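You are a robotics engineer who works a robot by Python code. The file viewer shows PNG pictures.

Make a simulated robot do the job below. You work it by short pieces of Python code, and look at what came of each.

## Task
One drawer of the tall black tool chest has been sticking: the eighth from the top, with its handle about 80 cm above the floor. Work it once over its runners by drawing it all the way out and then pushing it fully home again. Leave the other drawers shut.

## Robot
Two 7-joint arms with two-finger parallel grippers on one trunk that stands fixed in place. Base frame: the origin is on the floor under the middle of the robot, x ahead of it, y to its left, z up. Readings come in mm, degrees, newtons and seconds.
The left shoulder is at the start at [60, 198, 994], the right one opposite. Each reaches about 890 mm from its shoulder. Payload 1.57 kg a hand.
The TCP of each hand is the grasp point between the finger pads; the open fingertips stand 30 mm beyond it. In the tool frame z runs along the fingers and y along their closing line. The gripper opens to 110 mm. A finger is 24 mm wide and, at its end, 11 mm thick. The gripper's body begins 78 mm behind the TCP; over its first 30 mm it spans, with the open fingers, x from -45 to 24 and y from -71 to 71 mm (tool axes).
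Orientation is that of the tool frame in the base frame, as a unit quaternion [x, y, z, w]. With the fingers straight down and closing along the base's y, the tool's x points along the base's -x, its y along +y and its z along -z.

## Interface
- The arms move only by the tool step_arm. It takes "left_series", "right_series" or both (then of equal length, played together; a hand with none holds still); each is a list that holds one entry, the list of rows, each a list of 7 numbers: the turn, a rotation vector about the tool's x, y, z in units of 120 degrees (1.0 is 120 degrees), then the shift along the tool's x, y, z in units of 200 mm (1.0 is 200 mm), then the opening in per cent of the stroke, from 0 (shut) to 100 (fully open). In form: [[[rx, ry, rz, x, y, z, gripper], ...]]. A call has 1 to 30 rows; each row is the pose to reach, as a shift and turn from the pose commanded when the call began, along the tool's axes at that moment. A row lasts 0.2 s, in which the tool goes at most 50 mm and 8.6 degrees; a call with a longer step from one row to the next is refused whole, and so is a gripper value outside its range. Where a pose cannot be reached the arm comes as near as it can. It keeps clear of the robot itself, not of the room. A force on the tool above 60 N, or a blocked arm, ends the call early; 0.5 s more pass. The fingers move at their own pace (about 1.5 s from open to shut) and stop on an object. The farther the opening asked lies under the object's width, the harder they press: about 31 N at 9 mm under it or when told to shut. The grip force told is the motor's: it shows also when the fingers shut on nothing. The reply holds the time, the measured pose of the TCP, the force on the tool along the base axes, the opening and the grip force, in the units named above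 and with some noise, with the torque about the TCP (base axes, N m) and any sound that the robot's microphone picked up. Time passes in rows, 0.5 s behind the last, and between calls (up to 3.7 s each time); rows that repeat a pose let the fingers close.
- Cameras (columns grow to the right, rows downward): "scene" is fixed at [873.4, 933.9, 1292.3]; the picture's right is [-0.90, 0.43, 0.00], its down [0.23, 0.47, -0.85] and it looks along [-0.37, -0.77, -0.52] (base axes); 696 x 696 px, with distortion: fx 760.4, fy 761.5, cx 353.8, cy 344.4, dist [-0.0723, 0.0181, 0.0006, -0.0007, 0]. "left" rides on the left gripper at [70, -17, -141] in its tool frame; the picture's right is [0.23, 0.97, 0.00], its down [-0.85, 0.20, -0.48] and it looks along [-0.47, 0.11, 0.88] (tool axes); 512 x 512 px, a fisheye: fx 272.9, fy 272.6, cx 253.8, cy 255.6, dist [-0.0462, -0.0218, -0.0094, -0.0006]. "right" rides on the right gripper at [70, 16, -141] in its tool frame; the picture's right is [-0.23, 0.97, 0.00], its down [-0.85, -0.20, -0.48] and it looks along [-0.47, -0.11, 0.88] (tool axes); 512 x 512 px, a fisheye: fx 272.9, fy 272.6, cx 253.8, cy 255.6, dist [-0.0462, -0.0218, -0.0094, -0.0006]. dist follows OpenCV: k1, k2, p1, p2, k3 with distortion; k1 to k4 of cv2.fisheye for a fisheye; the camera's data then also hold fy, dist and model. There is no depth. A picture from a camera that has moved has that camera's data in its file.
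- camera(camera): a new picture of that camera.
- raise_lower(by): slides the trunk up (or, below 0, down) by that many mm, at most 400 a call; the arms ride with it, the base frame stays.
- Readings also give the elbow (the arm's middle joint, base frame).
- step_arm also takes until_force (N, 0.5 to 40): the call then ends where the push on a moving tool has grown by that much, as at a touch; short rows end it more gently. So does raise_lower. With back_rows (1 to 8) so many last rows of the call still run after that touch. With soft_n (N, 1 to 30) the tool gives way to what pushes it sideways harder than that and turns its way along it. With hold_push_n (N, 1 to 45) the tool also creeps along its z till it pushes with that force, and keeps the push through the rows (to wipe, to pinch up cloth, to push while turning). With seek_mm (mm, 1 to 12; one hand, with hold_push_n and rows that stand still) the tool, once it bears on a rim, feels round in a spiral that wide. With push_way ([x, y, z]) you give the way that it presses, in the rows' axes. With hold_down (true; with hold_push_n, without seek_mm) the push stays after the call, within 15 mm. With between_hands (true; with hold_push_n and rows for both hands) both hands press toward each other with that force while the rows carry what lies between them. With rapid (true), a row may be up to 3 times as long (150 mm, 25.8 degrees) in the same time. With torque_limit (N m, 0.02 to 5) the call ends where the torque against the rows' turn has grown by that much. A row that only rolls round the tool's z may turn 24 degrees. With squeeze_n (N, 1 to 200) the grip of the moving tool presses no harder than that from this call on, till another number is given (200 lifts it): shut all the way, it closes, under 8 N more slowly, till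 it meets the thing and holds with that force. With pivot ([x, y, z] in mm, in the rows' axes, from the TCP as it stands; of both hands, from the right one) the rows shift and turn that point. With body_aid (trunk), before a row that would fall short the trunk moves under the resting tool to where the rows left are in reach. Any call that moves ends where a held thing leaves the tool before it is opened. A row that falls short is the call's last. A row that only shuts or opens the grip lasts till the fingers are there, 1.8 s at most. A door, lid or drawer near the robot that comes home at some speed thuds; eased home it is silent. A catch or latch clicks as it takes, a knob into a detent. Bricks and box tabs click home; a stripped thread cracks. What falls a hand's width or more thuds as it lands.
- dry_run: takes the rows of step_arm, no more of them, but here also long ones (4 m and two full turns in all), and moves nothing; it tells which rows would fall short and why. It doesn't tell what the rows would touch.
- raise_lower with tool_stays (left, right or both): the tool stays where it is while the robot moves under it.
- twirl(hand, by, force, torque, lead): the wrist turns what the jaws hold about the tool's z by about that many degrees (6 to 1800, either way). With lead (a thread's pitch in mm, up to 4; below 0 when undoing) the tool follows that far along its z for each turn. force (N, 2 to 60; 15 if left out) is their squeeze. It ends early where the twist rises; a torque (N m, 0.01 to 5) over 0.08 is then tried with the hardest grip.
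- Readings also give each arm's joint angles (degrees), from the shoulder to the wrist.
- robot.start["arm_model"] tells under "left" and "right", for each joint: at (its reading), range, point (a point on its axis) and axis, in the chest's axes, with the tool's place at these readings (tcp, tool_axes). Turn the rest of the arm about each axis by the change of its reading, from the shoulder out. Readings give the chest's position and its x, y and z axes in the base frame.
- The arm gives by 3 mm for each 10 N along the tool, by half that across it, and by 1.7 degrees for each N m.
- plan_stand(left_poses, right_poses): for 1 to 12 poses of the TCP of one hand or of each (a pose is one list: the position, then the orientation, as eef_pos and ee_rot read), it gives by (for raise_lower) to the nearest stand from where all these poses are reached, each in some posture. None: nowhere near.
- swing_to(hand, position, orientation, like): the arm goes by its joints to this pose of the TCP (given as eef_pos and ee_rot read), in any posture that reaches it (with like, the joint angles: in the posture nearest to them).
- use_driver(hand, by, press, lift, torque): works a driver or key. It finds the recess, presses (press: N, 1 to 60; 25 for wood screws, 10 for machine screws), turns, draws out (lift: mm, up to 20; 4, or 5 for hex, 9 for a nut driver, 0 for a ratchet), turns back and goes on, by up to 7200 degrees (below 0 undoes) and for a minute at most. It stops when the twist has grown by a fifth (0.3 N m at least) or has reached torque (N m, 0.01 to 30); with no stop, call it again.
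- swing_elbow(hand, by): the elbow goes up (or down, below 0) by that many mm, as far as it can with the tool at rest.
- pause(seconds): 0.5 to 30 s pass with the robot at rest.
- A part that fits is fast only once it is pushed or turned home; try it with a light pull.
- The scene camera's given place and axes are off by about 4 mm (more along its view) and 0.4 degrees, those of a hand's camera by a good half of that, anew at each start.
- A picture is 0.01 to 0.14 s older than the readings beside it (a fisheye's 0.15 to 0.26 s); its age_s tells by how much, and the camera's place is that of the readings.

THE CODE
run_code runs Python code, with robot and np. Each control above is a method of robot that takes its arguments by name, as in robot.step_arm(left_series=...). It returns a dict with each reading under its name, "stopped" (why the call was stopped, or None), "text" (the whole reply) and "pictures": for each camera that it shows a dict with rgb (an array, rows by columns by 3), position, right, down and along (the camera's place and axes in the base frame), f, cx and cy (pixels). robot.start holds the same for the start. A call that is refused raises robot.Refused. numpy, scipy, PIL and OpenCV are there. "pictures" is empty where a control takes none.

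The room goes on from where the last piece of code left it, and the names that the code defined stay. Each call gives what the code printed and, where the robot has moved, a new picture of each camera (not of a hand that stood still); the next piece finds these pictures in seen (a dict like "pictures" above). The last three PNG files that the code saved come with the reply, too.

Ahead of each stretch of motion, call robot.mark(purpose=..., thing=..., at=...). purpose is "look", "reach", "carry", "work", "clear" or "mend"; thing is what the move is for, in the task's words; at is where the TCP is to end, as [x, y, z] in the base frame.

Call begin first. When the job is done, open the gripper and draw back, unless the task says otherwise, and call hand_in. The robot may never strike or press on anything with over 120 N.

Request:
begin()

```text
The code runs in /workdir/runs/start0.
clock: 0.0
left_eef_pos: [345.7, 404.0, 1019.1]
left_ee_rot: [0.0, 1.0, -0.001, -0.001]
left_wrist_force: [-0.2, -0.4, -0.5]
left_moment: [-0.03, 0.01, 0.0]
left_gripper_width: 109.9
left_grip_force: 0.2
left_joint angles: [21.1, -12.9, 1.3, 106.6, -18.8, 79.8, -17.5]
left_elbow: [27.4, 291.9, 1288.6]
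right_eef_pos: [460.9, 19.7, 995.1]
right_ee_rot: [0.0, 1.0, -0.001, 0.0]
right_wrist_force: [0.8, 0.0, -1.3]
right_moment: [-0.01, 0.0, 0.02]
right_gripper_width: 110.3
right_grip_force: 0.1
right_joint angles: [-43.4, 27.5, -10.4, 86.7, -12.1, 77.8, 37.5]
right_elbow: [191.7, -179.0, 1275.3]
trunk travel left (down, up): [-442.0, 148.0]
chest position: [0.6, 1.6, 992.5]
chest axes: [[1.0, 0.0004, -0.0011], [-0.0004, 1.0, -0.0009], [0.0011, 0.0009, 1.0]]
at 0 s; pictures: scene, right, left
```

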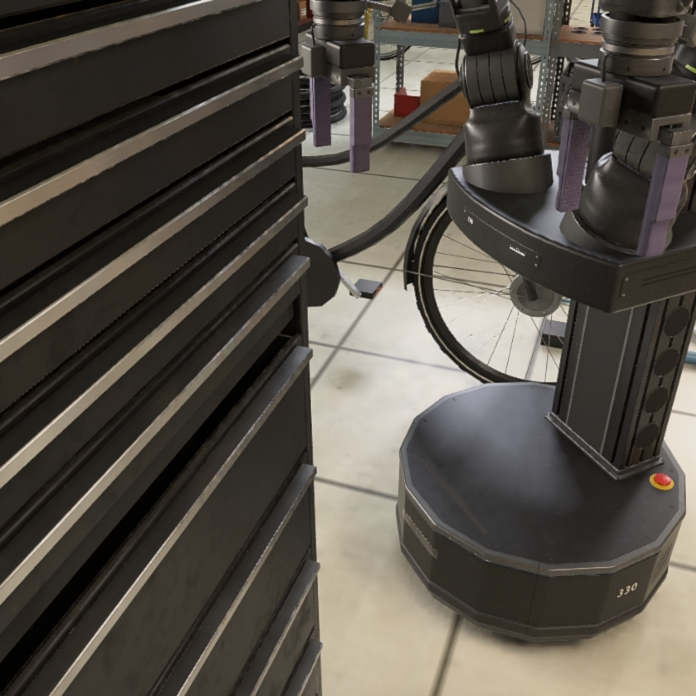

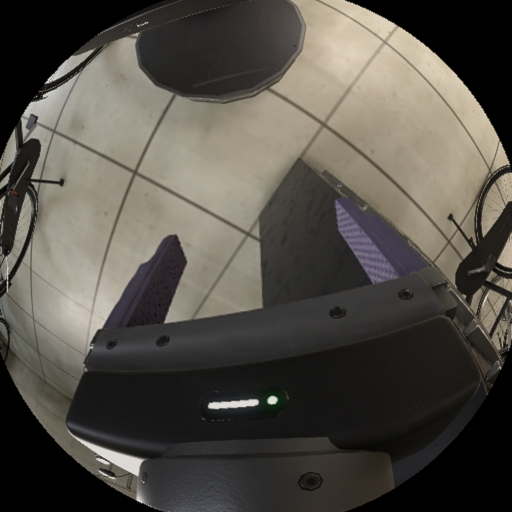

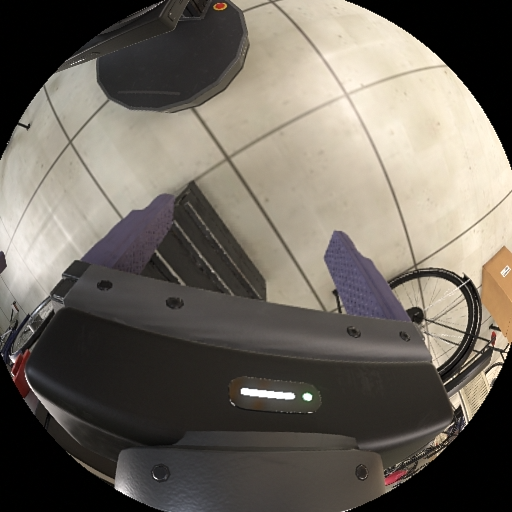

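```python
from PIL import Image
import cv2, os
s=robot.start
print(s.keys())
for k,v in s['pictures'].items():
    print(k,{a:(b if a!='rgb' else b.shape) for a,b in v.items()})
print(s['arm_model'])
print(os.getcwd())
for k,v in s['pictures'].items():
    im=Image.fromarray(v['rgb']); im=im.resize((im.width*2,im.height*2),Image.LANCZOS)
    a=(255*(np.array(im)/255.)**0.65).astype(np.uint8)
    Image.fromarray(a).save(f'{k}0.png')
```

```text
dict_keys(['stopped', 'text', 'clock', 'left_eef_pos', 'left_ee_rot', 'left_wrist_force', 'left_moment', 'left_gripper_width', 'left_grip_force', 'left_joint angles', 'left_elbow', 'right_eef_pos', 'right_ee_rot', 'right_wrist_force', 'right_moment', 'right_gripper_width', 'right_grip_force', 'right_joint angles', 'right_elbow', 'trunk travel left (down, up)', 'chest position', 'chest axes', 'pictures', 'arm_model'])
scene {'position': array([ 873.4,  933.9, 1292.3]), 'right': array([-0.902 ,  0.4317,  0.    ]), 'down': array([ 0.226 ,  0.4721, -0.8521]), 'along': array([-0.3679, -0.7686, -0.5234]), 'f': 760.4, 'cx': 353.8, 'cy': 344.4, 'fy': 761.5, 'dist': array([-0.0723,  0.0181,  0.0006, -0.0007,  0.    ]), 'model': 'radial', 'age_s': 0.081, 'rgb': (696, 696, 3)}
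right {'position': array([ 391.5,   37.1, 1134.5]), 'right': array([ 0.226 ,  0.9741, -0.0018]), 'down': array([ 0.8565, -0.1978,  0.4766]), 'along': array([ 0.464 , -0.1092, -0.8791]), 'f': 272.9, 'cx': 253.8, 'cy': 255.6, 'fy': 272.6, 'dist': array([-0.0462, -0.0218, -0.0094, -0.0006]), 'model': 'fisheye', 'age_s': 0.178, 'rgb': (512, 512, 3)}
left {'position': array([ 275.1,  388.3, 1159.4]), 'right': array([-0.2283,  0.9736, -0.0013]), 'down': array([0.855 , 0.2012, 0.4782]), 'along': array([ 0.4658,  0.108 , -0.8783]), 'f': 272.9, 'cx': 253.8, 'cy': 255.6, 'fy': 272.6, 'dist': array([-0.0462, -0.0218, -0.0094, -0.0006]), 'model': 'fisheye', 'age_s': 0.23, 'rgb': (512, 512, 3)}
{'left': {'at': [21.12, -12.95, 1.29, 106.6, -18.83, 79.84, -17.54], 'range': [[-129.0, 129.0], [-84.0, 118.0], [-147.0, 147.0], [2.0, 147.0], [-164.0, 164.0], [-81.0, 81.0], [-172.0, 172.0]], 'point': [[59.1, 142.7, -150.1], [58.9, 197.5, 0.5], [39.5, 221.3, 87.6], [27.3, 290.8, 294.5], [130.1, 335.5, 309.4], [344.0, 403.2, 269.5], [344.0, 403.3, 199.5]], 'axis': [[-0.001, 0.342, 0.9397], [-0.36, 0.8766, -0.3195], [0.21, -0.2575, -0.9432], [-0.3395, 0.8855, -0.3173], [-0.9387, -0.2971, 0.175], [-0.3017, 0.9534, 0.0005], [-0.0011, -0.0009, 1.0]], 'slides': [False, False, False, False, False, False, False], 'tcp': [344.2, 403.4, 26.5], 'tool_axes': [[-1.0, -0.0004, -0.0011], [-0.0004, 1.0, 0.0009], [0.0011, 0.0009, -1.0]]}, 'right': {'at': [-43.42, 27.48, -10.36, 86.73, -12.08, 77.8, 37.49], 'range': [[-129.0, 129.0], [-84.0, 118.0], [-147.0, 147.0], [2.0, 147.0], [-164.0, 164.0], [-81.0, 81.0], [-172.0, 172.0]], 'point': [[59.1, -144.2, -150.4], [58.9, -199.3, 0.1], [89.8, -200.0, 87.2], [189.2, -180.0, 280.9], [282.8, -117.7, 292.9], [459.5, 17.9, 245.0], [459.5, 18.0, 175.0]], 'axis': [[0.001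, 0.3438, -0.9391], [-0.6877, 0.682, 0.2489], [0.3341, -0.0072, 0.9425], [-0.5605, 0.8024, 0.2048], [0.7756, 0.5953, -0.21], [-0.6089, 0.7933, 0.0001], [0.001, 0.0009, -1.0]], 'slides': [False, False, False, False, False, False, False], 'tcp': [459.7, 18.2, 2.0], 'tool_axes': [[-1.0, -0.0003, -0.001], [-0.0003, 1.0, 0.0009], [0.001, 0.0009, -1.0]]}}
/workdir/runs/start0
at 0 s; pictures: scene0.png, right0.png, left0.png
```

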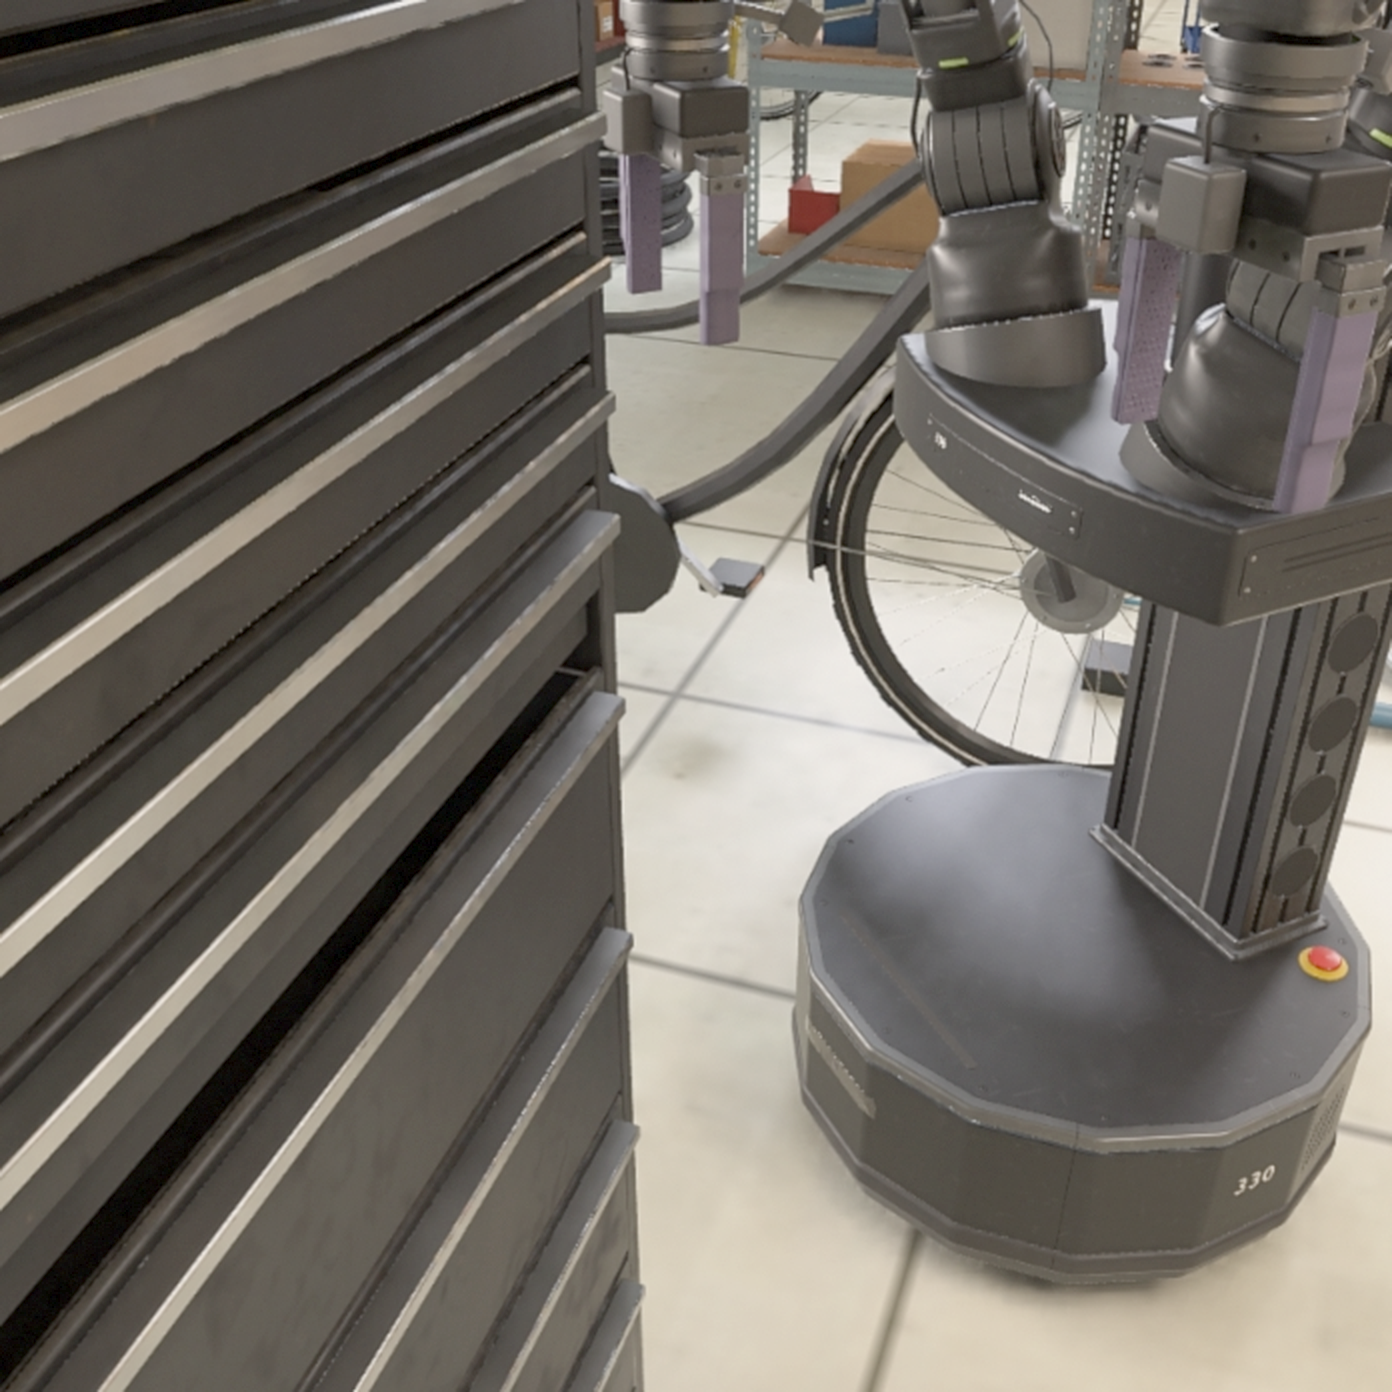

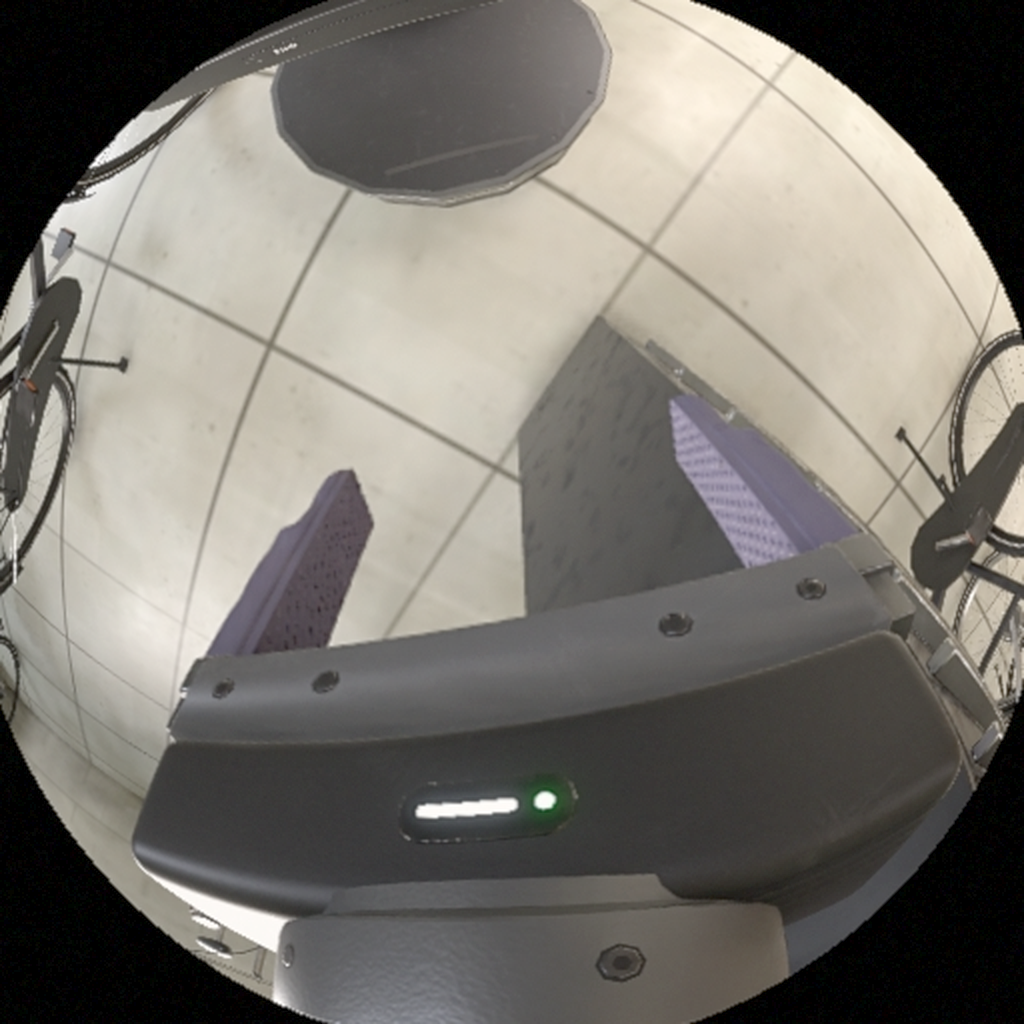

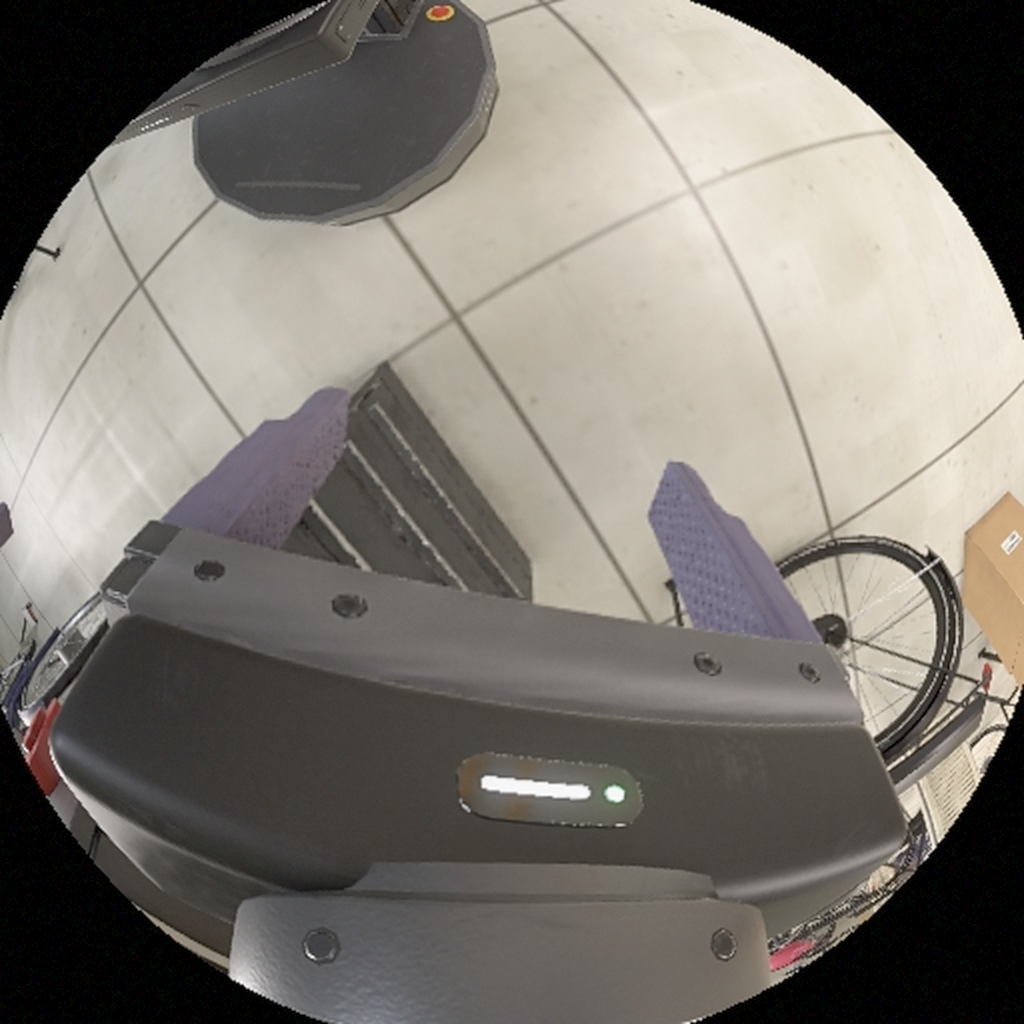

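```python
from scipy.spatial.transform import Rotation as Rot, Slerp
np.set_printoptions(precision=3,suppress=True,linewidth=160)
def KD(p): return np.array([[p['f'],0,p['cx']],[0,p.get('fy',p['f']),p['cy']],[0,0,1.]]), np.array(p['dist'],float)
def Rc(p): return np.array([p['right'],p['down'],p['along']],float).T
def ray(p,u,v):
    K,D=KD(p); pt=np.array([[[u,v]]],float)
    if p['model']=='fisheye':
        x=(u-K[0,2])/K[0,0]; y=(v-K[1,2])/K[1,1]; td=np.hypot(x,y); t=td
        for _ in range(30):
            t-= (t*(1+D[0]*t**2+D[1]*t**4+D[2]*t**6+D[3]*t**8)-td)/(1+3*D[0]*t**2+5*D[1]*t**4+7*D[2]*t**6+9*D[3]*t**8)
        d=np.array([np.sin(t)*x/td,np.sin(t)*y/td,np.cos(t)])
    else:
        n=cv2.undistortPoints(pt,K,D)[0,0]; d=np.array([n[0],n[1],1.])
    d=Rc(p)@d
    return np.array(p['position'],float), d/np.linalg.norm(d)
def proj(p,P):
    P=np.atleast_2d(np.array(P,float)); K,D=KD(p); c=(P-p['position'])@Rc(p)
    if p['model']=='fisheye':
        r=np.hypot(c[:,0],c[:,1])+1e-9; t=np.arctan2(r,c[:,2]); td=t*(1+D[0]*t**2+D[1]*t**4+D[2]*t**6+D[3]*t**8)
        o=np.c_[K[0,0]*td*c[:,0]/r+K[0,2],K[1,1]*td*c[:,1]/r+K[1,2]]; o[t>1.3]=-1e4
        return o
    x=c[:,0]/c[:,2]; y=c[:,1]/c[:,2]; r2=x*x+y*y; k=1+D[0]*r2+D[1]*r2**2+D[4]*r2**3
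    xd=x*k+2*D[2]*x*y+D[3]*(r2+2*x*x); yd=y*k+D[2]*(r2+2*y*y)+2*D[3]*x*y
    o=np.c_[K[0,0]*xd+K[0,2],K[1,1]*yd+K[1,2]]; o[(c[:,2]<=0)|(r2>1)]=-1e4
    return o
def onz(p,u,v,z=0):
    o,d=ray(p,u,v); return o+d*(z-o[2])/d[2]
def tri(rs):
    A=np.zeros((3,3));b=np.zeros(3)
    for o,d in rs:
        M=np.eye(3)-np.outer(d,d);A+=M;b+=M@o
    P=np.linalg.solve(A,b); return P,[np.linalg.norm(np.cross(P-o,d)) for o,d in rs]
P0=s['pictures']; S0,L0,R0=P0['scene'],P0['left'],P0['right']
print('R near corner',onz(R0,300,158),'R back corner',onz(R0,258.5,217.5))
print('L near',onz(L0,192.5,180.5),'L far',onz(L0,265,281))
print(tri([ray(R0,300,158),ray(L0,192.5,180.5)]))
# handle directions from scene
for a,b in [((0,430),(603,125)),((0,705),(608,272)),((0,960),(612,402)),((0,1190),(617,525)),((113,1390),(622,710)),((368,1390),(630,942))]:
    A=onz(S0,a[0]/2,a[1]/2,800);B=onz(S0,b[0]/2,b[1]/2,800); d=A-B
    print(A,B,np.degrees(np.arctan2(d[1],d[0])))
def crop(p,x0,y0,x1,y1,k,name,g=0.6):
    a=p['rgb'][y0:y1,x0:x1]; a=cv2.resize(a,None,fx=k,fy=k,interpolation=cv2.INTER_CUBIC)
    a=(255*(a/255.)**g).astype(np.uint8); Image.fromarray(a).save(name)
crop(S0,220,170,340,390,6,'c1.png')
crop(S0,220,0,340,220,6,'c2.png')
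crop(S0,220,440,340,696,5,'c3.png')
```

```text
R near corner [581.903 188.804   0.   ] R back corner [807.895 -40.16    0.   ]
L near [585.365 182.705   0.   ] L far [1021.091  620.476    0.   ]
(array([579.068, 186.232,  20.941]), [np.float64(0.7026793810686105), np.float64(0.7026793810685272)])
[ 899.148 -446.675  800.   ] [  -64.873 -1413.114   800.   ] 45.07177882760894
[929.097  39.57  800.   ] [ 241.346 -646.445  800.   ] 44.9275904500235
[945.716 289.155 800.   ] [ 392.909 -268.172  800.   ] 45.23326887260837
[956.489 438.359 800.   ] [487.391 -30.047 800.   ] 44.95771969215055
[926.448 551.371 800.   ] [584.622 210.683 800.   ] 44.90448735729477
[842.856 589.429 800.   ] [663.132 407.033 800.   ] 45.422827266904605
at 0 s; pictures: c1.png, c2.png, c3.png
```

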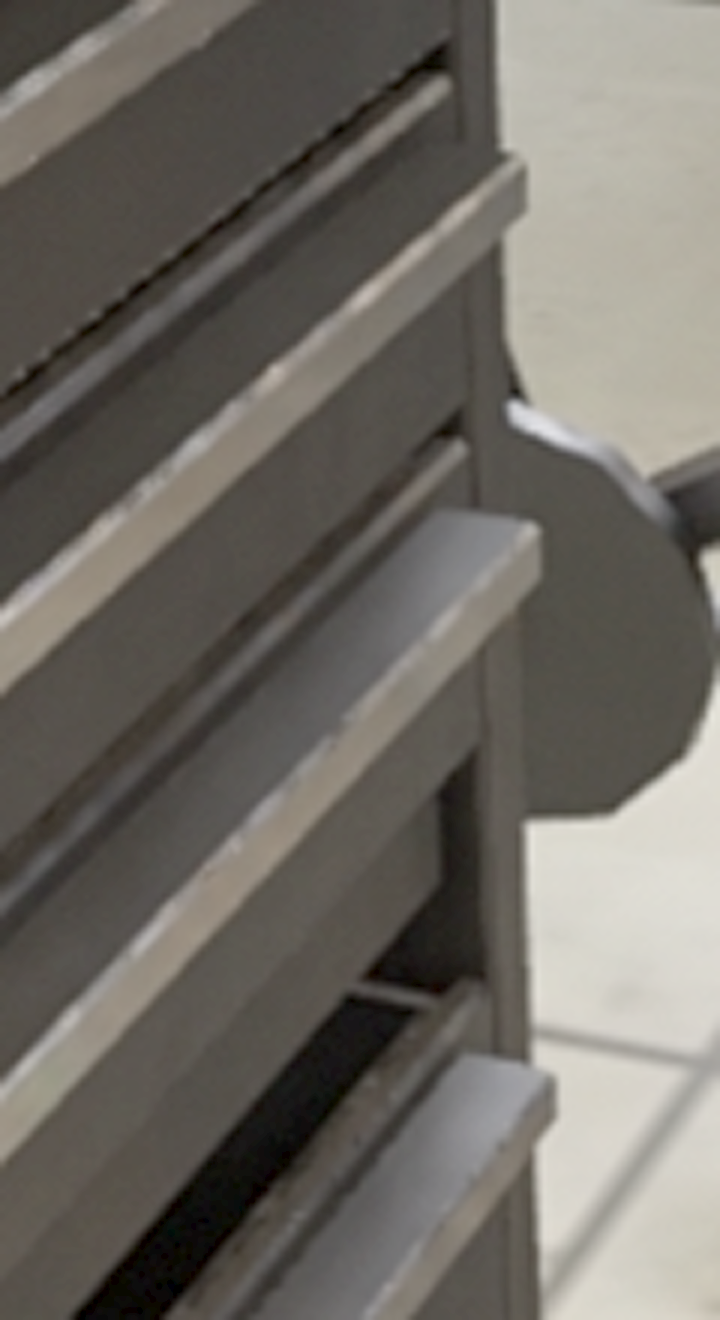

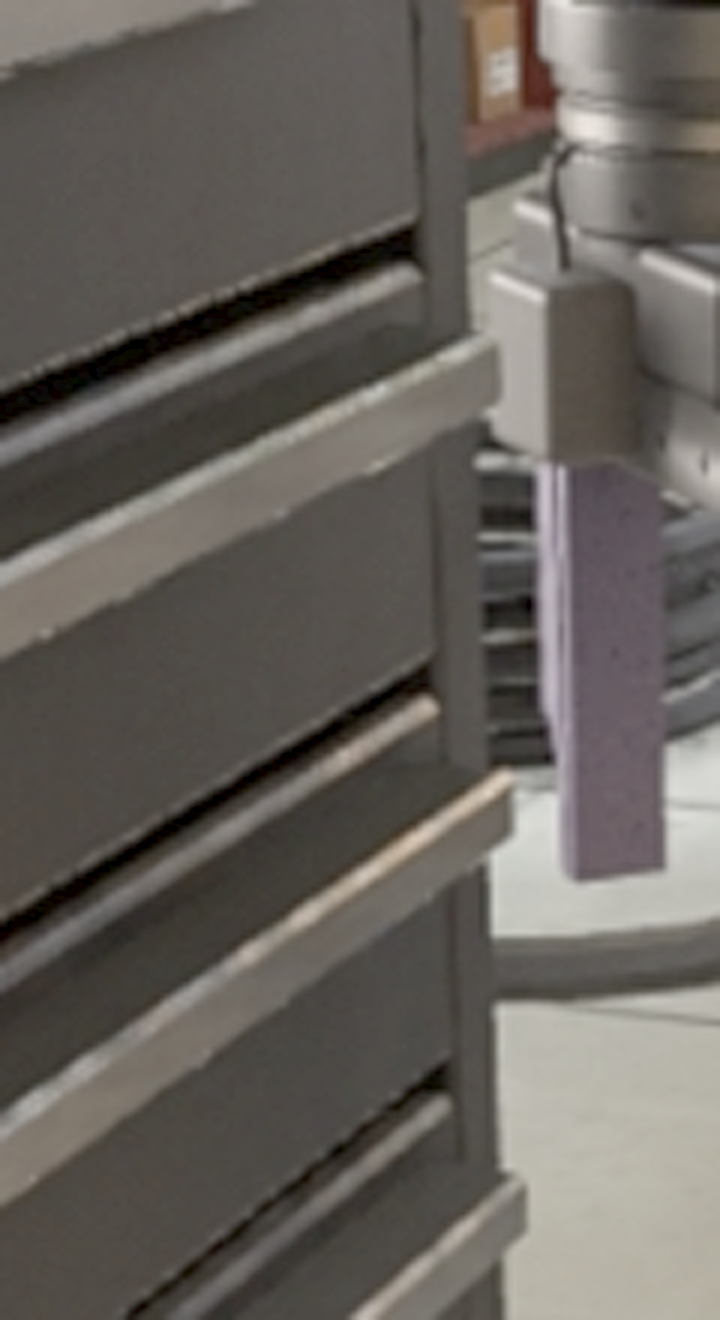

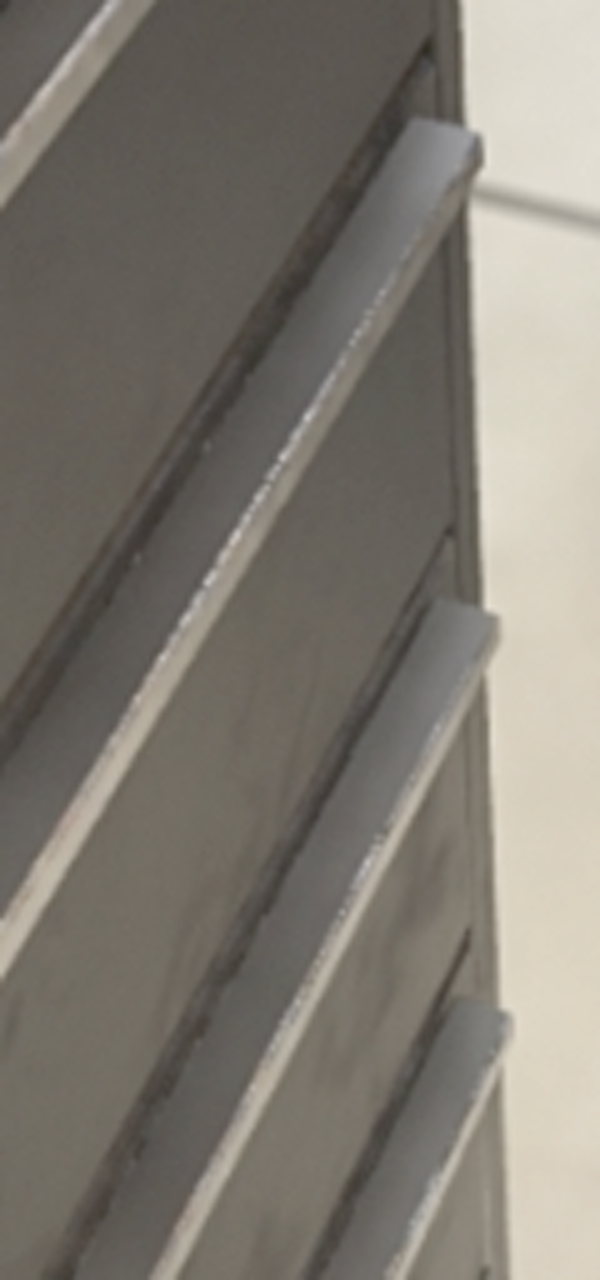

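```python
acc={}
for c in ['scene','left','right']:
    L=[robot.camera(camera=c)['pictures'][c] for i in range(4)]
    p=dict(L[-1]); p['rgb']=np.mean([l['rgb'] for l in L],0).astype(np.uint8); acc[c]=p
crop(acc['right'],400,240,512,410,8,'c1.png',0.7)
crop(acc['right'],290,145,430,270,8,'c2.png',0.7)
crop(acc['scene'],260,320,330,410,14,'c3.png')
```

```text
at 0 s; pictures: c1.png, c2.png, c3.png
```

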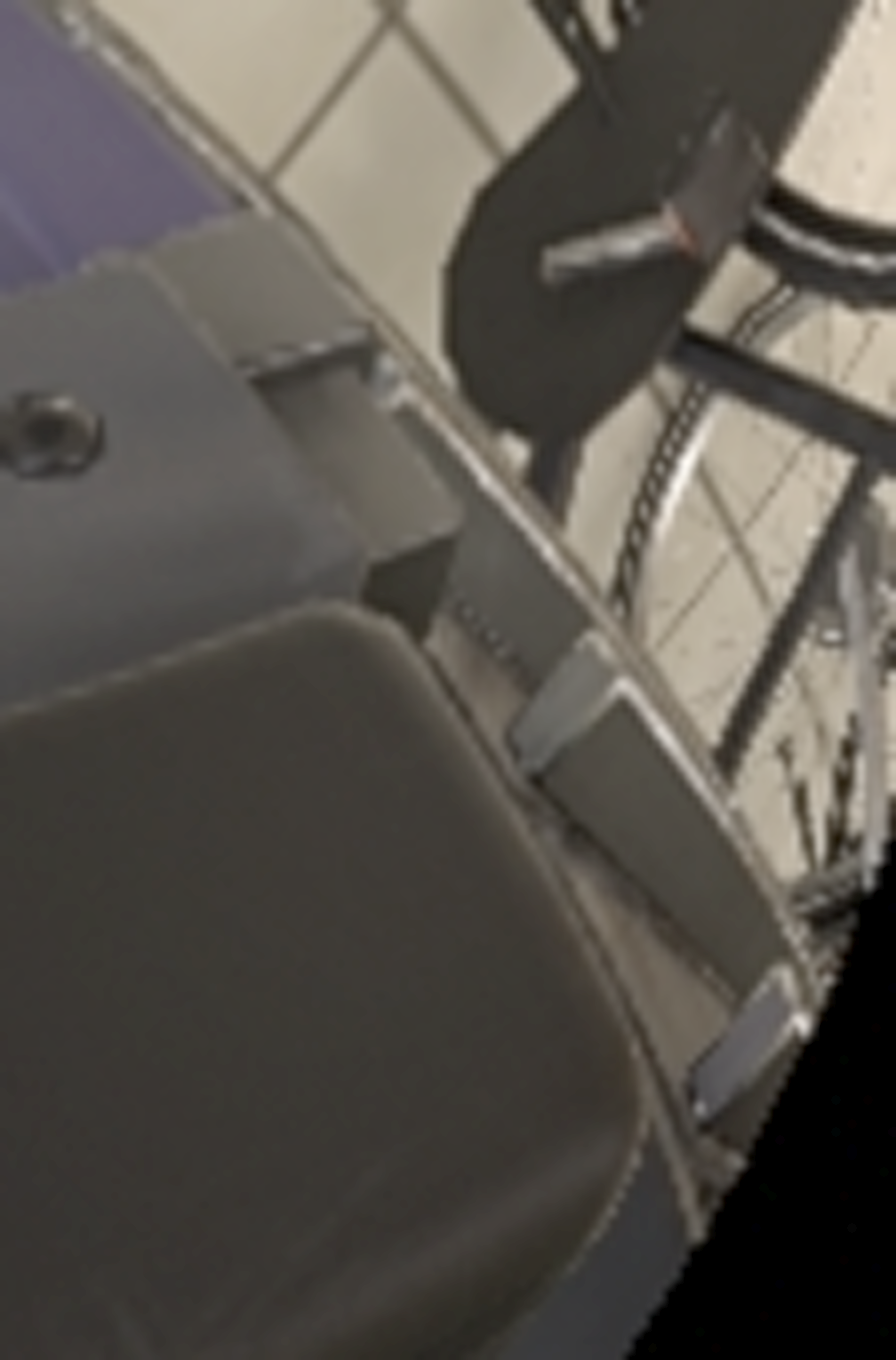

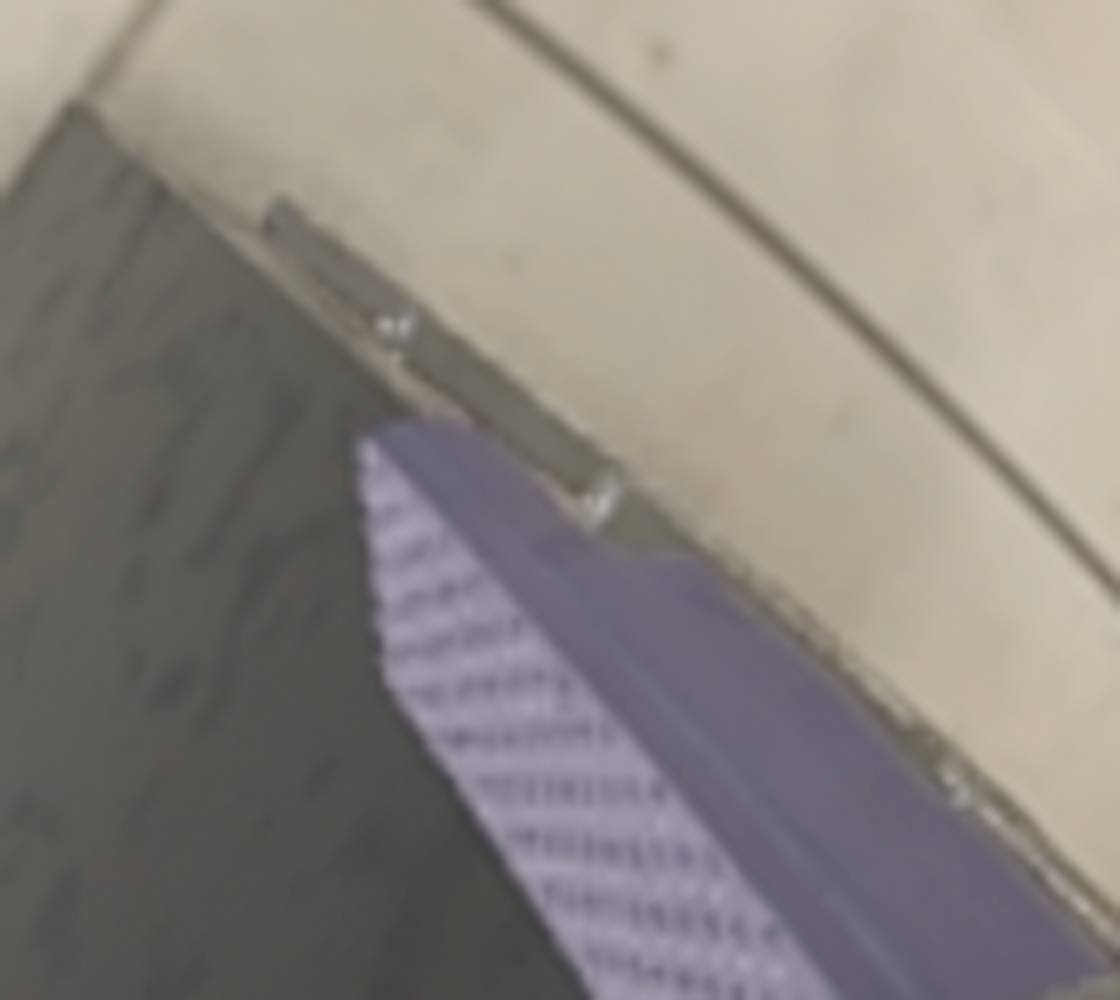

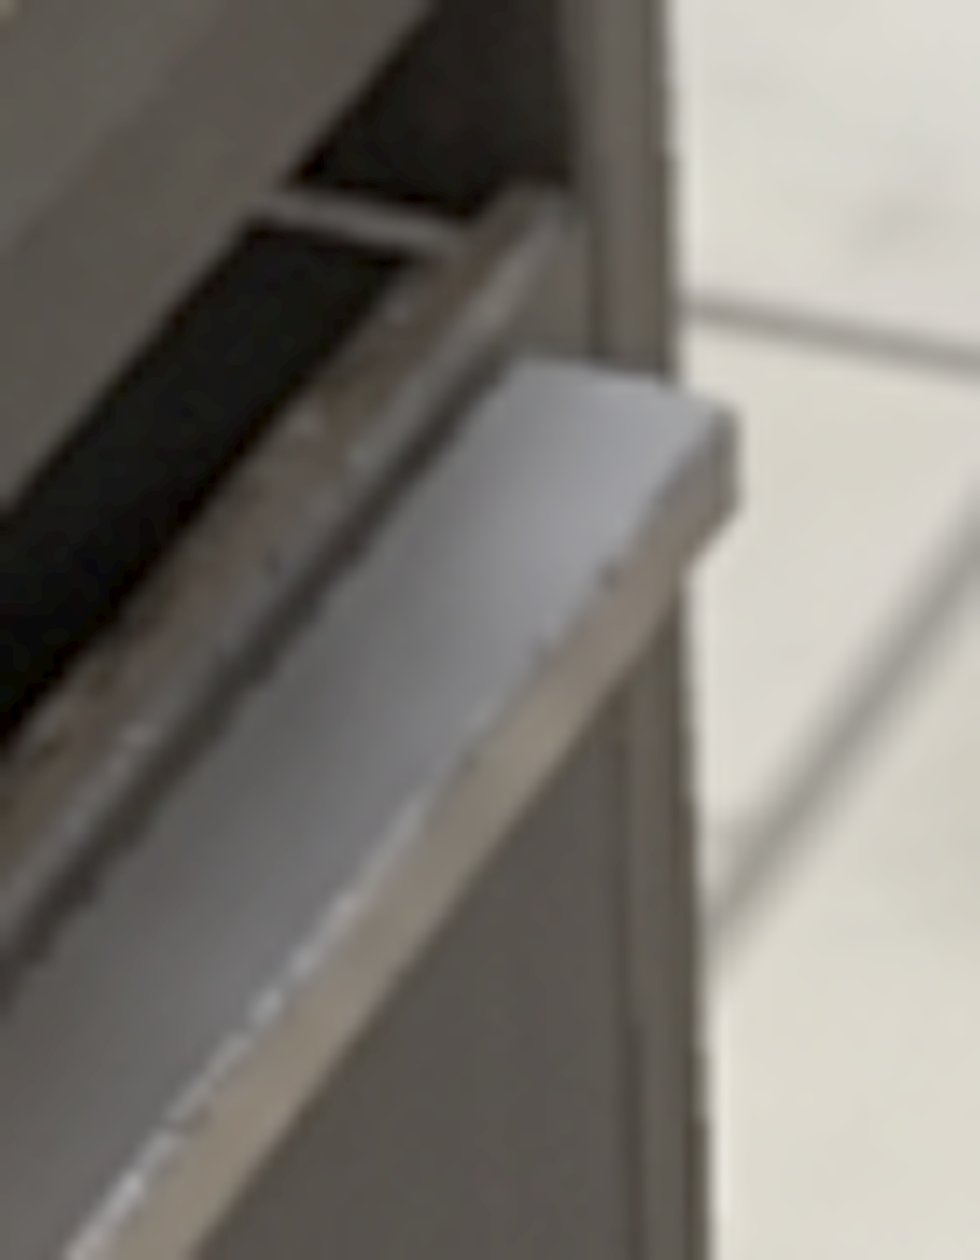

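```python
def cp(x,y,x0,y0,k): return (x0+(x+.5)/k-.5,y0+(y+.5)/k-.5)
rp=[cp(402,398,400,240,8),cp(625,683,400,240,8),cp(808,1025,400,240,8)]
sp=[cp(735,408,260,320,14),cp(541,522,220,170,6),cp(526,160,220,170,6),cp(513,775,220,0,6),cp(498,338,220,0,6)]
for i,a in enumerate(rp):
    for j,b in enumerate(sp):
        P,e=tri([ray(R0,*a),ray(S0,*b)])
        if e[0]<15: print(i,j,P,e[0])
t=np.array([1,1,0])/2**.5; n=np.array([-1,1,0])/2**.5; ez=np.array([0,0,1.])
C0=np.array([583,186,0.])
def onplane(p,u,v,N,c):
    o,d=ray(p,u,v); return o+d*(c-N@o)/(N@d)
def loc(P): P=np.array(P)-C0; return np.array([P@t,P@n,P[2]])
def glo(a,b,z): return C0+a*t+b*n+z*ez
for a in [10,20,30]:
    print('t=',a)
    for b in sp+[cp(520,358,260,320,14),cp(737,510,260,320,14)]: print('  ',loc(onplane(S0,*b,t,C0@t+a)))
    for b in rp+[cp(530,775,400,240,8),cp(590,632,400,240,8),cp(700,1122,400,240,8),cp(785,965,400,240,8)]: print('   R',loc(onplane(R0,*b,t,C0@t+a)))
```

```text
0 1 [588.712 224.289 937.416] 1.1886528073419758
0 2 [558.627 179.99  982.348] 11.807205838937282
1 1 [621.556 273.911 971.357] 14.623959260692375
1 2 [ 587.956  223.918 1006.526] 0.055858435937832115
2 3 [ 587.095  223.32  1077.52 ] 0.8524337023745563
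t= 10
   [ 10.     14.275 803.527]
   [ 10.     15.247 926.478]
   [ 10.     14.588 998.299]
   [  10.      14.584 1072.181]
   [  10.      14.363 1145.271]
   [ 10.     -5.972 804.482]
   [ 10.     14.137 793.009]
   R [ 10.    22.59 953.27]
   R [  10.      23.864 1016.092]
   R [  10.      24.559 1081.054]
   R [  10.       6.938 1013.969]
   R [  10.      23.79  1005.895]
   R [  10.       6.519 1076.674]
   R [  10.      24.522 1069.802]
t= 20
   [ 20.     18.545 810.277]
   [ 20.     19.503 931.529]
   [  20.      18.854 1002.359]
   [  20.     18.85 1075.22]
   [  20.      18.632 1147.302]
   [ 20.     -1.422 811.218]
   [ 20.     18.409 799.903]
   R [ 20.     22.29  946.041]
   R [  20.      23.614 1011.369]
   R [  20.      24.337 1078.922]
   R [  20.       6.013 1009.161]
   R [  20.      23.537 1000.766]
   R [  20.       5.577 1074.367]
   R [  20.      24.299 1067.222]
t= 30
   [ 30.     22.815 817.026]
   [ 30.     23.76  936.581]
   [  30.      23.12  1006.419]
   [  30.      23.116 1078.26 ]
   [  30.      22.9   1149.332]
   [ 30.      3.127 817.954]
   [ 30.     22.681 806.798]
   R [ 30.     21.989 938.812]
   R [  30.      23.364 1006.646]
   R [  30.      24.115 1076.79 ]
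   R [  30.       5.088 1004.353]
   R [ 30.     23.285 995.636]
   R [  30.       4.636 1072.061]
   R [  30.      24.075 1064.641]
at 0 s; pictures: none, as the robot has not moved
```

```python
from scipy.optimize import least_squares
AM=s['arm_model']['left']
def fk(q,chest=np.array([0.6,1.6,992.5]),allp=False):
    R=np.eye(3);T=np.zeros(3);pts=[]
    for i in range(7):
        a=np.array(AM['axis'][i]);a=a/np.linalg.norm(a);p=np.array(AM['point'][i])
        pts.append(R@p+T+chest)
        Ri=Rot.from_rotvec(a*np.radians(q[i]-AM['at'][i])).as_matrix()
        T=T+R@(p-Ri@p);R=R@Ri
    P=R@np.array(AM['tcp'])+T+chest; Rt=R@np.array(AM['tool_axes']).T
    return (P,Rt,np.array(pts)) if allp else (P,Rt)
lo,hi=np.array(AM['range']).T
def ik(P,Rt,q0,chest=np.array([0.6,1.6,992.5]),w=0.01,m=3):
    def f(q):
        p,r=fk(q,chest); return np.r_[p-P,200*Rot.from_matrix(r@Rt.T).as_rotvec(),w*(q-q0)]
    r=least_squares(f,np.clip(q0,lo+m+.1,hi-m-.1),bounds=(lo+m,hi-m),max_nfev=60)
    return r.x,np.linalg.norm(r.fun[:6])
def ori(yaw,up,pitch=0):
    z=np.array([np.cos(np.radians(yaw))*np.cos(np.radians(pitch)),np.sin(np.radians(yaw))*np.cos(np.radians(pitch)),-np.sin(np.radians(pitch))])
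    x=np.cross(up*ez,z);x/=np.linalg.norm(x); y=np.cross(z,x); return np.c_[x,y,z]
q0=np.array(s['left_joint angles'])
for up in (1,-1):
  for a in (120,180,240,308):
    for yaw in (-45,-35,-25):
        R=ori(yaw,up); qq=list(Rot.from_matrix(R).as_quat())
        r=robot.plan_stand(left_poses=[list(map(float,glo(a,b,811)))+qq for b in (34,110,190,270,340)])
        print(up,a,yaw,r['text'][:150].replace('\n',' | '))
```

```text
1 120 -45 by: -100.0
1 120 -35 by: 0.0
1 120 -25 by: 0.0
1 180 -45 by: -200.0
1 180 -35 by: -100.0
1 180 -25 by: 0.0
1 240 -45 by: None
1 240 -35 by: -200.0
1 240 -25 by: -200.0
1 308 -45 by: None
1 308 -35 by: None
1 308 -25 by: None
-1 120 -45 by: -100.0
-1 120 -35 by: 0.0
-1 120 -25 by: 0.0
-1 180 -45 by: -200.0
-1 180 -35 by: -100.0
-1 180 -25 by: 0.0
-1 240 -45 by: None
-1 240 -35 by: -200.0
-1 240 -25 by: -200.0
-1 308 -45 by: None
-1 308 -35 by: None
-1 308 -25 by: None
at 0 s; pictures: scene
```

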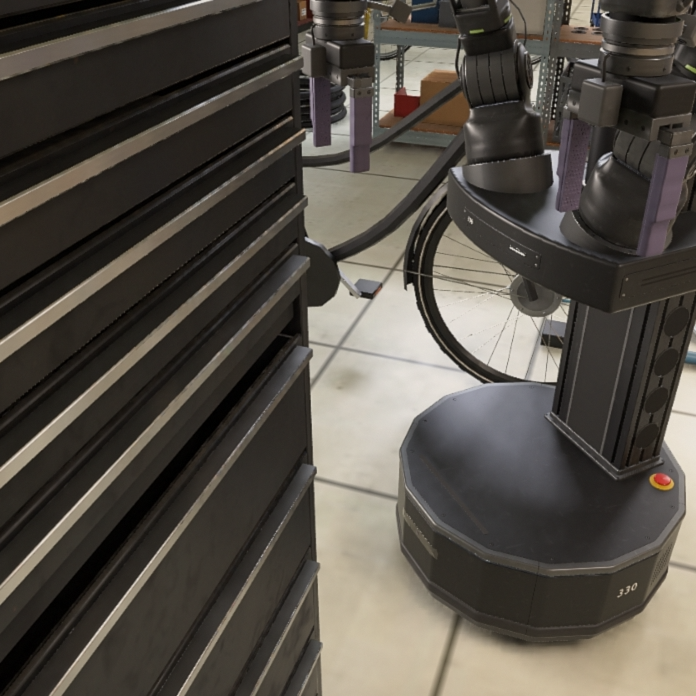

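```python
import time
t0=time.time()
rng=np.random.default_rng(0)
def ikm(P,Rt,q0,chest):
    mid=(lo+hi)/2; half=(hi-lo)/2
    def f(q):
        p,r=fk(q,chest); mar=half-np.abs(q-mid)
        return np.r_[p-P,200*Rot.from_matrix(r@Rt.T).as_rotvec(),1.0*np.exp(-mar/12),0.002*(q-q0)]
    r=least_squares(f,np.clip(q0,lo+.5,hi-.5),bounds=(lo,hi),max_nfev=40)
    return r.x,np.linalg.norm(r.fun[:6])
ch=np.array([0.6,1.6,992.5-200])
for up in (1,-1):
  for k in range(8):
    qs=q0 if k==0 else rng.uniform(lo,hi)
    q,e=ikm(glo(180,330,811),ori(-45,up),qs,ch)
    print(up,q.round(0),round(e,1),fk(q,ch,True)[2][3].round(0))
print(time.time()-t0)
```

```text
1 [ -81.  -79.  -72.   68.  -16.   79. -169.] 0.0 [ 48. 507. 757.]
1 [ -81.  -79.  -72.   68.  -16.   79. -169.] 0.0 [ 48. 507. 758.]
1 [ 129.  -84.   85.  146. -164.   81. -172.] 287.8 [280.   9. 900.]
1 [  99.   54.   72.   68. -155.  -80.  -12.] 0.0 [ 54. 500. 866.]
1 [ -81.  -79.  -72.   68.  -16.   79. -169.] 0.0 [ 48. 507. 757.]
1 [  99.   54.   73.   68. -155.  -80.  -12.] 0.0 [ 54. 500. 866.]
1 [-129.   -6.  147.  112.   78.   81.  129.] 197.0 [  84.  360. 1057.]
1 [ -81.  -79.  -72.   68.  -16.   79. -169.] 0.0 [ 48. 507. 757.]
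-1 [101.  64.  88.  68.   8.  78.  -3.] 0.0 [ 43. 507. 822.]
-1 [  98.   53.   70.   68. -153.  -81.  167.] 0.1 [ 56. 499. 872.]
-1 [  98.   58.   81.   64. -164.  -81. -172.] 48.5 [ 58. 504. 851.]
-1 [ -83.  -82.  -67.   68.  158.  -80. -166.] 0.0 [ 53. 505. 742.]
-1 [  98.   53.   70.   68. -153.  -81.  167.] 0.1 [ 56. 499. 872.]
-1 [ 96.  81. 107.  63. 164. -81. 172.] 60.7 [ 61. 506. 746.]
-1 [ -82.  -53. -110.   68. -153.  -81.  167.] 0.1 [ 56. 499. 872.]
-1 [  98.   53.   70.   68. -153.  -81.  167.] 0.1 [ 56. 499. 872.]
0.6219816207885742
at 0 s; pictures: none, as the robot has not moved
```

```python
qn=np.array([101,64,88,68,8,78,-3.])
for dz in (-120,-180):
 ch=np.array([0.6,1.6,992.5+dz])
 for a in (130,170,200,230,260):
  for yaw in (-45,-40,-35):
    out=[];q=qn
    for b in (350,300,34):
        q,e=ikm(glo(a,b,811),ori(yaw,-1),q,ch); out.append(f"{q.round(0).astype(int).tolist()} e{e:.1f}")
    print(dz,a,yaw,*out)
```

```text
-120 130 -45 [111, 74, 90, 80, 0, 75, -7] e0.0 [109, 74, 90, 86, 1, 68, -8] e0.0 [81, 79, 85, 90, -7, 36, -3] e0.0
-120 130 -40 [115, 72, 89, 86, 4, 68, -10] e0.0 [113, 72, 89, 91, 4, 61, -10] e0.0 [83, 76, 83, 96, 1, 27, -8] e0.0
-120 130 -35 [116, 55, 73, 92, 30, 66, -28] e0.0 [111, 50, 68, 97, 39, 62, -35] e0.0 [81, 60, 69, 101, 50, 26, -47] e0.0
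-120 170 -45 [103, 74, 88, 67, 0, 80, -7] e0.0 [101, 74, 88, 73, 0, 72, -7] e0.0 [75, 77, 83, 78, -2, 42, -5] e0.0
-120 170 -40 [107, 74, 90, 74, 1, 72, -7] e0.0 [105, 74, 89, 80, 1, 64, -7] e0.0 [78, 75, 81, 85, 3, 33, -9] e0.0
-120 170 -35 [112, 73, 89, 81, 4, 65, -9] e0.0 [109, 71, 86, 87, 8, 57, -12] e0.0 [80, 74, 80, 91, 10, 25, -15] e0.0
-120 200 -45 [97, 74, 87, 59, 0, 81, -6] e6.0 [94, 74, 86, 62, 0, 76, -6] e0.0 [70, 77, 81, 68, -1, 47, -6] e0.0
-120 200 -40 [100, 74, 88, 64, 0, 76, -7] e0.0 [99, 74, 88, 70, 1, 68, -7] e0.0 [74, 78, 82, 75, -1, 38, -6] e0.0
-120 200 -35 [105, 74, 89, 72, 1, 68, -7] e0.0 [103, 74, 88, 78, 2, 60, -8] e0.0 [76, 76, 81, 82, 4, 30, -10] e0.0
-120 230 -45 [93, 74, 86, 52, 0, 81, -6] e15.5 [87, 75, 85, 50, 0, 81, -6] e2.0 [64, 79, 81, 55, -2, 54, -5] e0.0
-120 230 -40 [92, 74, 87, 51, 0, 81, -6] e0.1 [92, 74, 86, 59, 0, 73, -6] e0.0 [68, 77, 79, 65, 2, 44, -8] e0.0
-120 230 -35 [98, 74, 88, 61, 1, 72, -6] e0.0 [97, 74, 87, 67, 1, 64, -7] e0.0 [71, 76, 80, 72, 3, 35, -9] e0.0
-120 260 -45 [88, 74, 85, 45, 0, 81, -6] e25.9 [82, 75, 84, 43, 0, 81, -6] e13.3 [55, 79, 77, 37, 0, 63, -6] e0.0
-120 260 -40 [87, 75, 86, 44, 0, 81, -6] e10.4 [83, 75, 84, 43, 0, 79, -6] e0.0 [61, 78, 78, 51, 2, 51, -7] e0.0
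-120 260 -35 [89, 75, 86, 47, 0, 77, -6] e0.0 [89, 75, 86, 55, 0, 69, -6] e0.0 [66, 77, 79, 61, 3, 41, -8] e0.0
-180 130 -45 [112, 70, 96, 81, 2, 75, -2] e0.0 [110, 73, 98, 87, -3, 67, 2] e0.0 [80, 70, 86, 91, 1, 35, -1] e0.0
-180 130 -40 [117, 67, 94, 87, 7, 68, -5] e0.0 [114, 71, 97, 92, 1, 60, -1] e0.0 [83, 67, 85, 97, 8, 27, -7] e0.0
-180 130 -35 [120, 48, 77, 93, 35, 68, -25] e0.0 [114, 41, 71, 98, 45, 64, -32] e0.0 [81, 50, 71, 102, 57, 28, -43] e0.0
-180 170 -45 [103, 71, 94, 69, 0, 79, 0] e0.0 [102, 71, 94, 75, 0, 72, 0] e0.0 [74, 66, 78, 80, 12, 42, -8] e0.0
-180 170 -40 [108, 71, 96, 76, 0, 72, 0] e0.0 [106, 72, 96, 81, -2, 64, 1] e0.0 [77, 66, 81, 86, 12, 33, -9] e0.0
-180 170 -35 [113, 70, 95, 82, 3, 64, -2] e0.0 [109, 77, 102, 88, -10, 57, 7] e0.0 [80, 74, 90, 92, -11, 24, 8] e0.0
-180 200 -45 [98, 70, 92, 60, 0, 81, 0] e4.9 [95, 70, 91, 64, 0, 76, 0] e0.0 [68, 65, 74, 69, 14, 47, -8] e0.0
-180 200 -40 [101, 70, 93, 65, 0, 75, 0] e0.0 [100, 70, 93, 72, 0, 68, 0] e0.0 [72, 64, 75, 77, 18, 39, -11] e0.0
-180 200 -35 [106, 71, 95, 73, 0, 67, 0] e0.0 [104, 72, 96, 79, -2, 60, 1] e0.0 [76, 68, 82, 83, 9, 29, -7] e0.0
-180 230 -45 [93, 70, 91, 53, 0, 81, 0] e14.4 [87, 70, 89, 51, 0, 81, 0] e0.8 [64, 75, 87, 57, -8, 53, 4] e0.0
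-180 230 -40 [93, 70, 91, 53, 0, 80, 0] e0.0 [93, 70, 91, 60, 0, 72, 0] e0.0 [67, 67, 76, 66, 11, 44, -6] e0.0
-180 230 -35 [99, 70, 92, 62, 1, 71, 0] e0.0 [98, 70, 92, 69, 0, 63, 0] e0.0 [71, 67, 78, 73, 12, 34, -8] e0.0
-180 260 -45 [88, 70, 89, 46, 0, 81, 0] e24.8 [82, 70, 87, 43, 0, 81, 0] e12.1 [55, 74, 79, 40, -1, 62, 0] e0.0
-180 260 -40 [88, 70, 89, 44, 0, 81, 0] e9.2 [83, 70, 88, 45, 0, 79, 0] e0.0 [61, 74, 83, 53, -4, 50, 2] e0.0
-180 260 -35 [90, 70, 90, 49, 0, 77, 0] e0.0 [90, 70, 90, 57, 0, 68, 0] e0.0 [66, 73, 84, 62, -4, 40, 2] e0.0
at 0 s; pictures: none, as the robot has not moved
```

```python
def rows_from(Pc,Rcur,poses):
    out=[]
    for P,R,g in poses:
        out.append([*map(float,np.degrees(Rot.from_matrix(Rcur.T@R).as_rotvec())/120),*map(float,Rcur.T@(np.array(P)-Pc)/200),float(g)])
    return out
def pose(r): return np.array(r['left_eef_pos'],float),Rot.from_quat(r['left_ee_rot']).as_matrix()
Pc,Rcur=pose(s)
ch=np.array([0.6,1.6,992.5])
for a,yaw in [(130,-42),(170,-40),(170,-36),(200,-39),(200,-35)]:
    out=[];q=qn
    for b in (350,300,34):
        q,e=ikm(glo(a,b,811),ori(yaw,-1),q,ch); out.append(f"{q.round(0).astype(int).tolist()} e{e:.1f}")
    print(a,yaw,*out)
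    R=ori(yaw,-1)
    r=robot.dry_run(left_series=[rows_from(Pc,Rcur,[(glo(a,b,811),R,45) for b in (110,34,100,170,240,280,310,340)])])
    print(r['text'])
```

```text
130 -42 [108, 80, 77, 75, 2, 74, -22] e0.0 [106, 79, 75, 81, 5, 67, -23] e0.0 [79, 83, 70, 85, 14, 36, -30] e0.0
every row is in reach
170 -40 [102, 82, 79, 65, 1, 76, -19] e0.0 [100, 82, 77, 71, 2, 68, -20] e0.0 [75, 84, 70, 76, 13, 39, -28] e0.0
every row is in reach
170 -36 [105, 81, 78, 71, 3, 70, -21] e0.0 [103, 80, 75, 77, 6, 62, -23] e0.0 [77, 83, 69, 81, 19, 33, -33] e0.0
every row is in reach
200 -39 [96, 83, 79, 55, 0, 79, -18] e0.0 [95, 83, 78, 62, 1, 71, -19] e0.0 [71, 84, 70, 67, 12, 42, -26] e0.0
every row is in reach
200 -35 [100, 83, 79, 62, 1, 72, -19] e0.0 [98, 82, 78, 68, 3, 64, -21] e0.0 [73, 84, 70, 73, 16, 36, -30] e0.0
every row is in reach
at 0 s; pictures: scene
```

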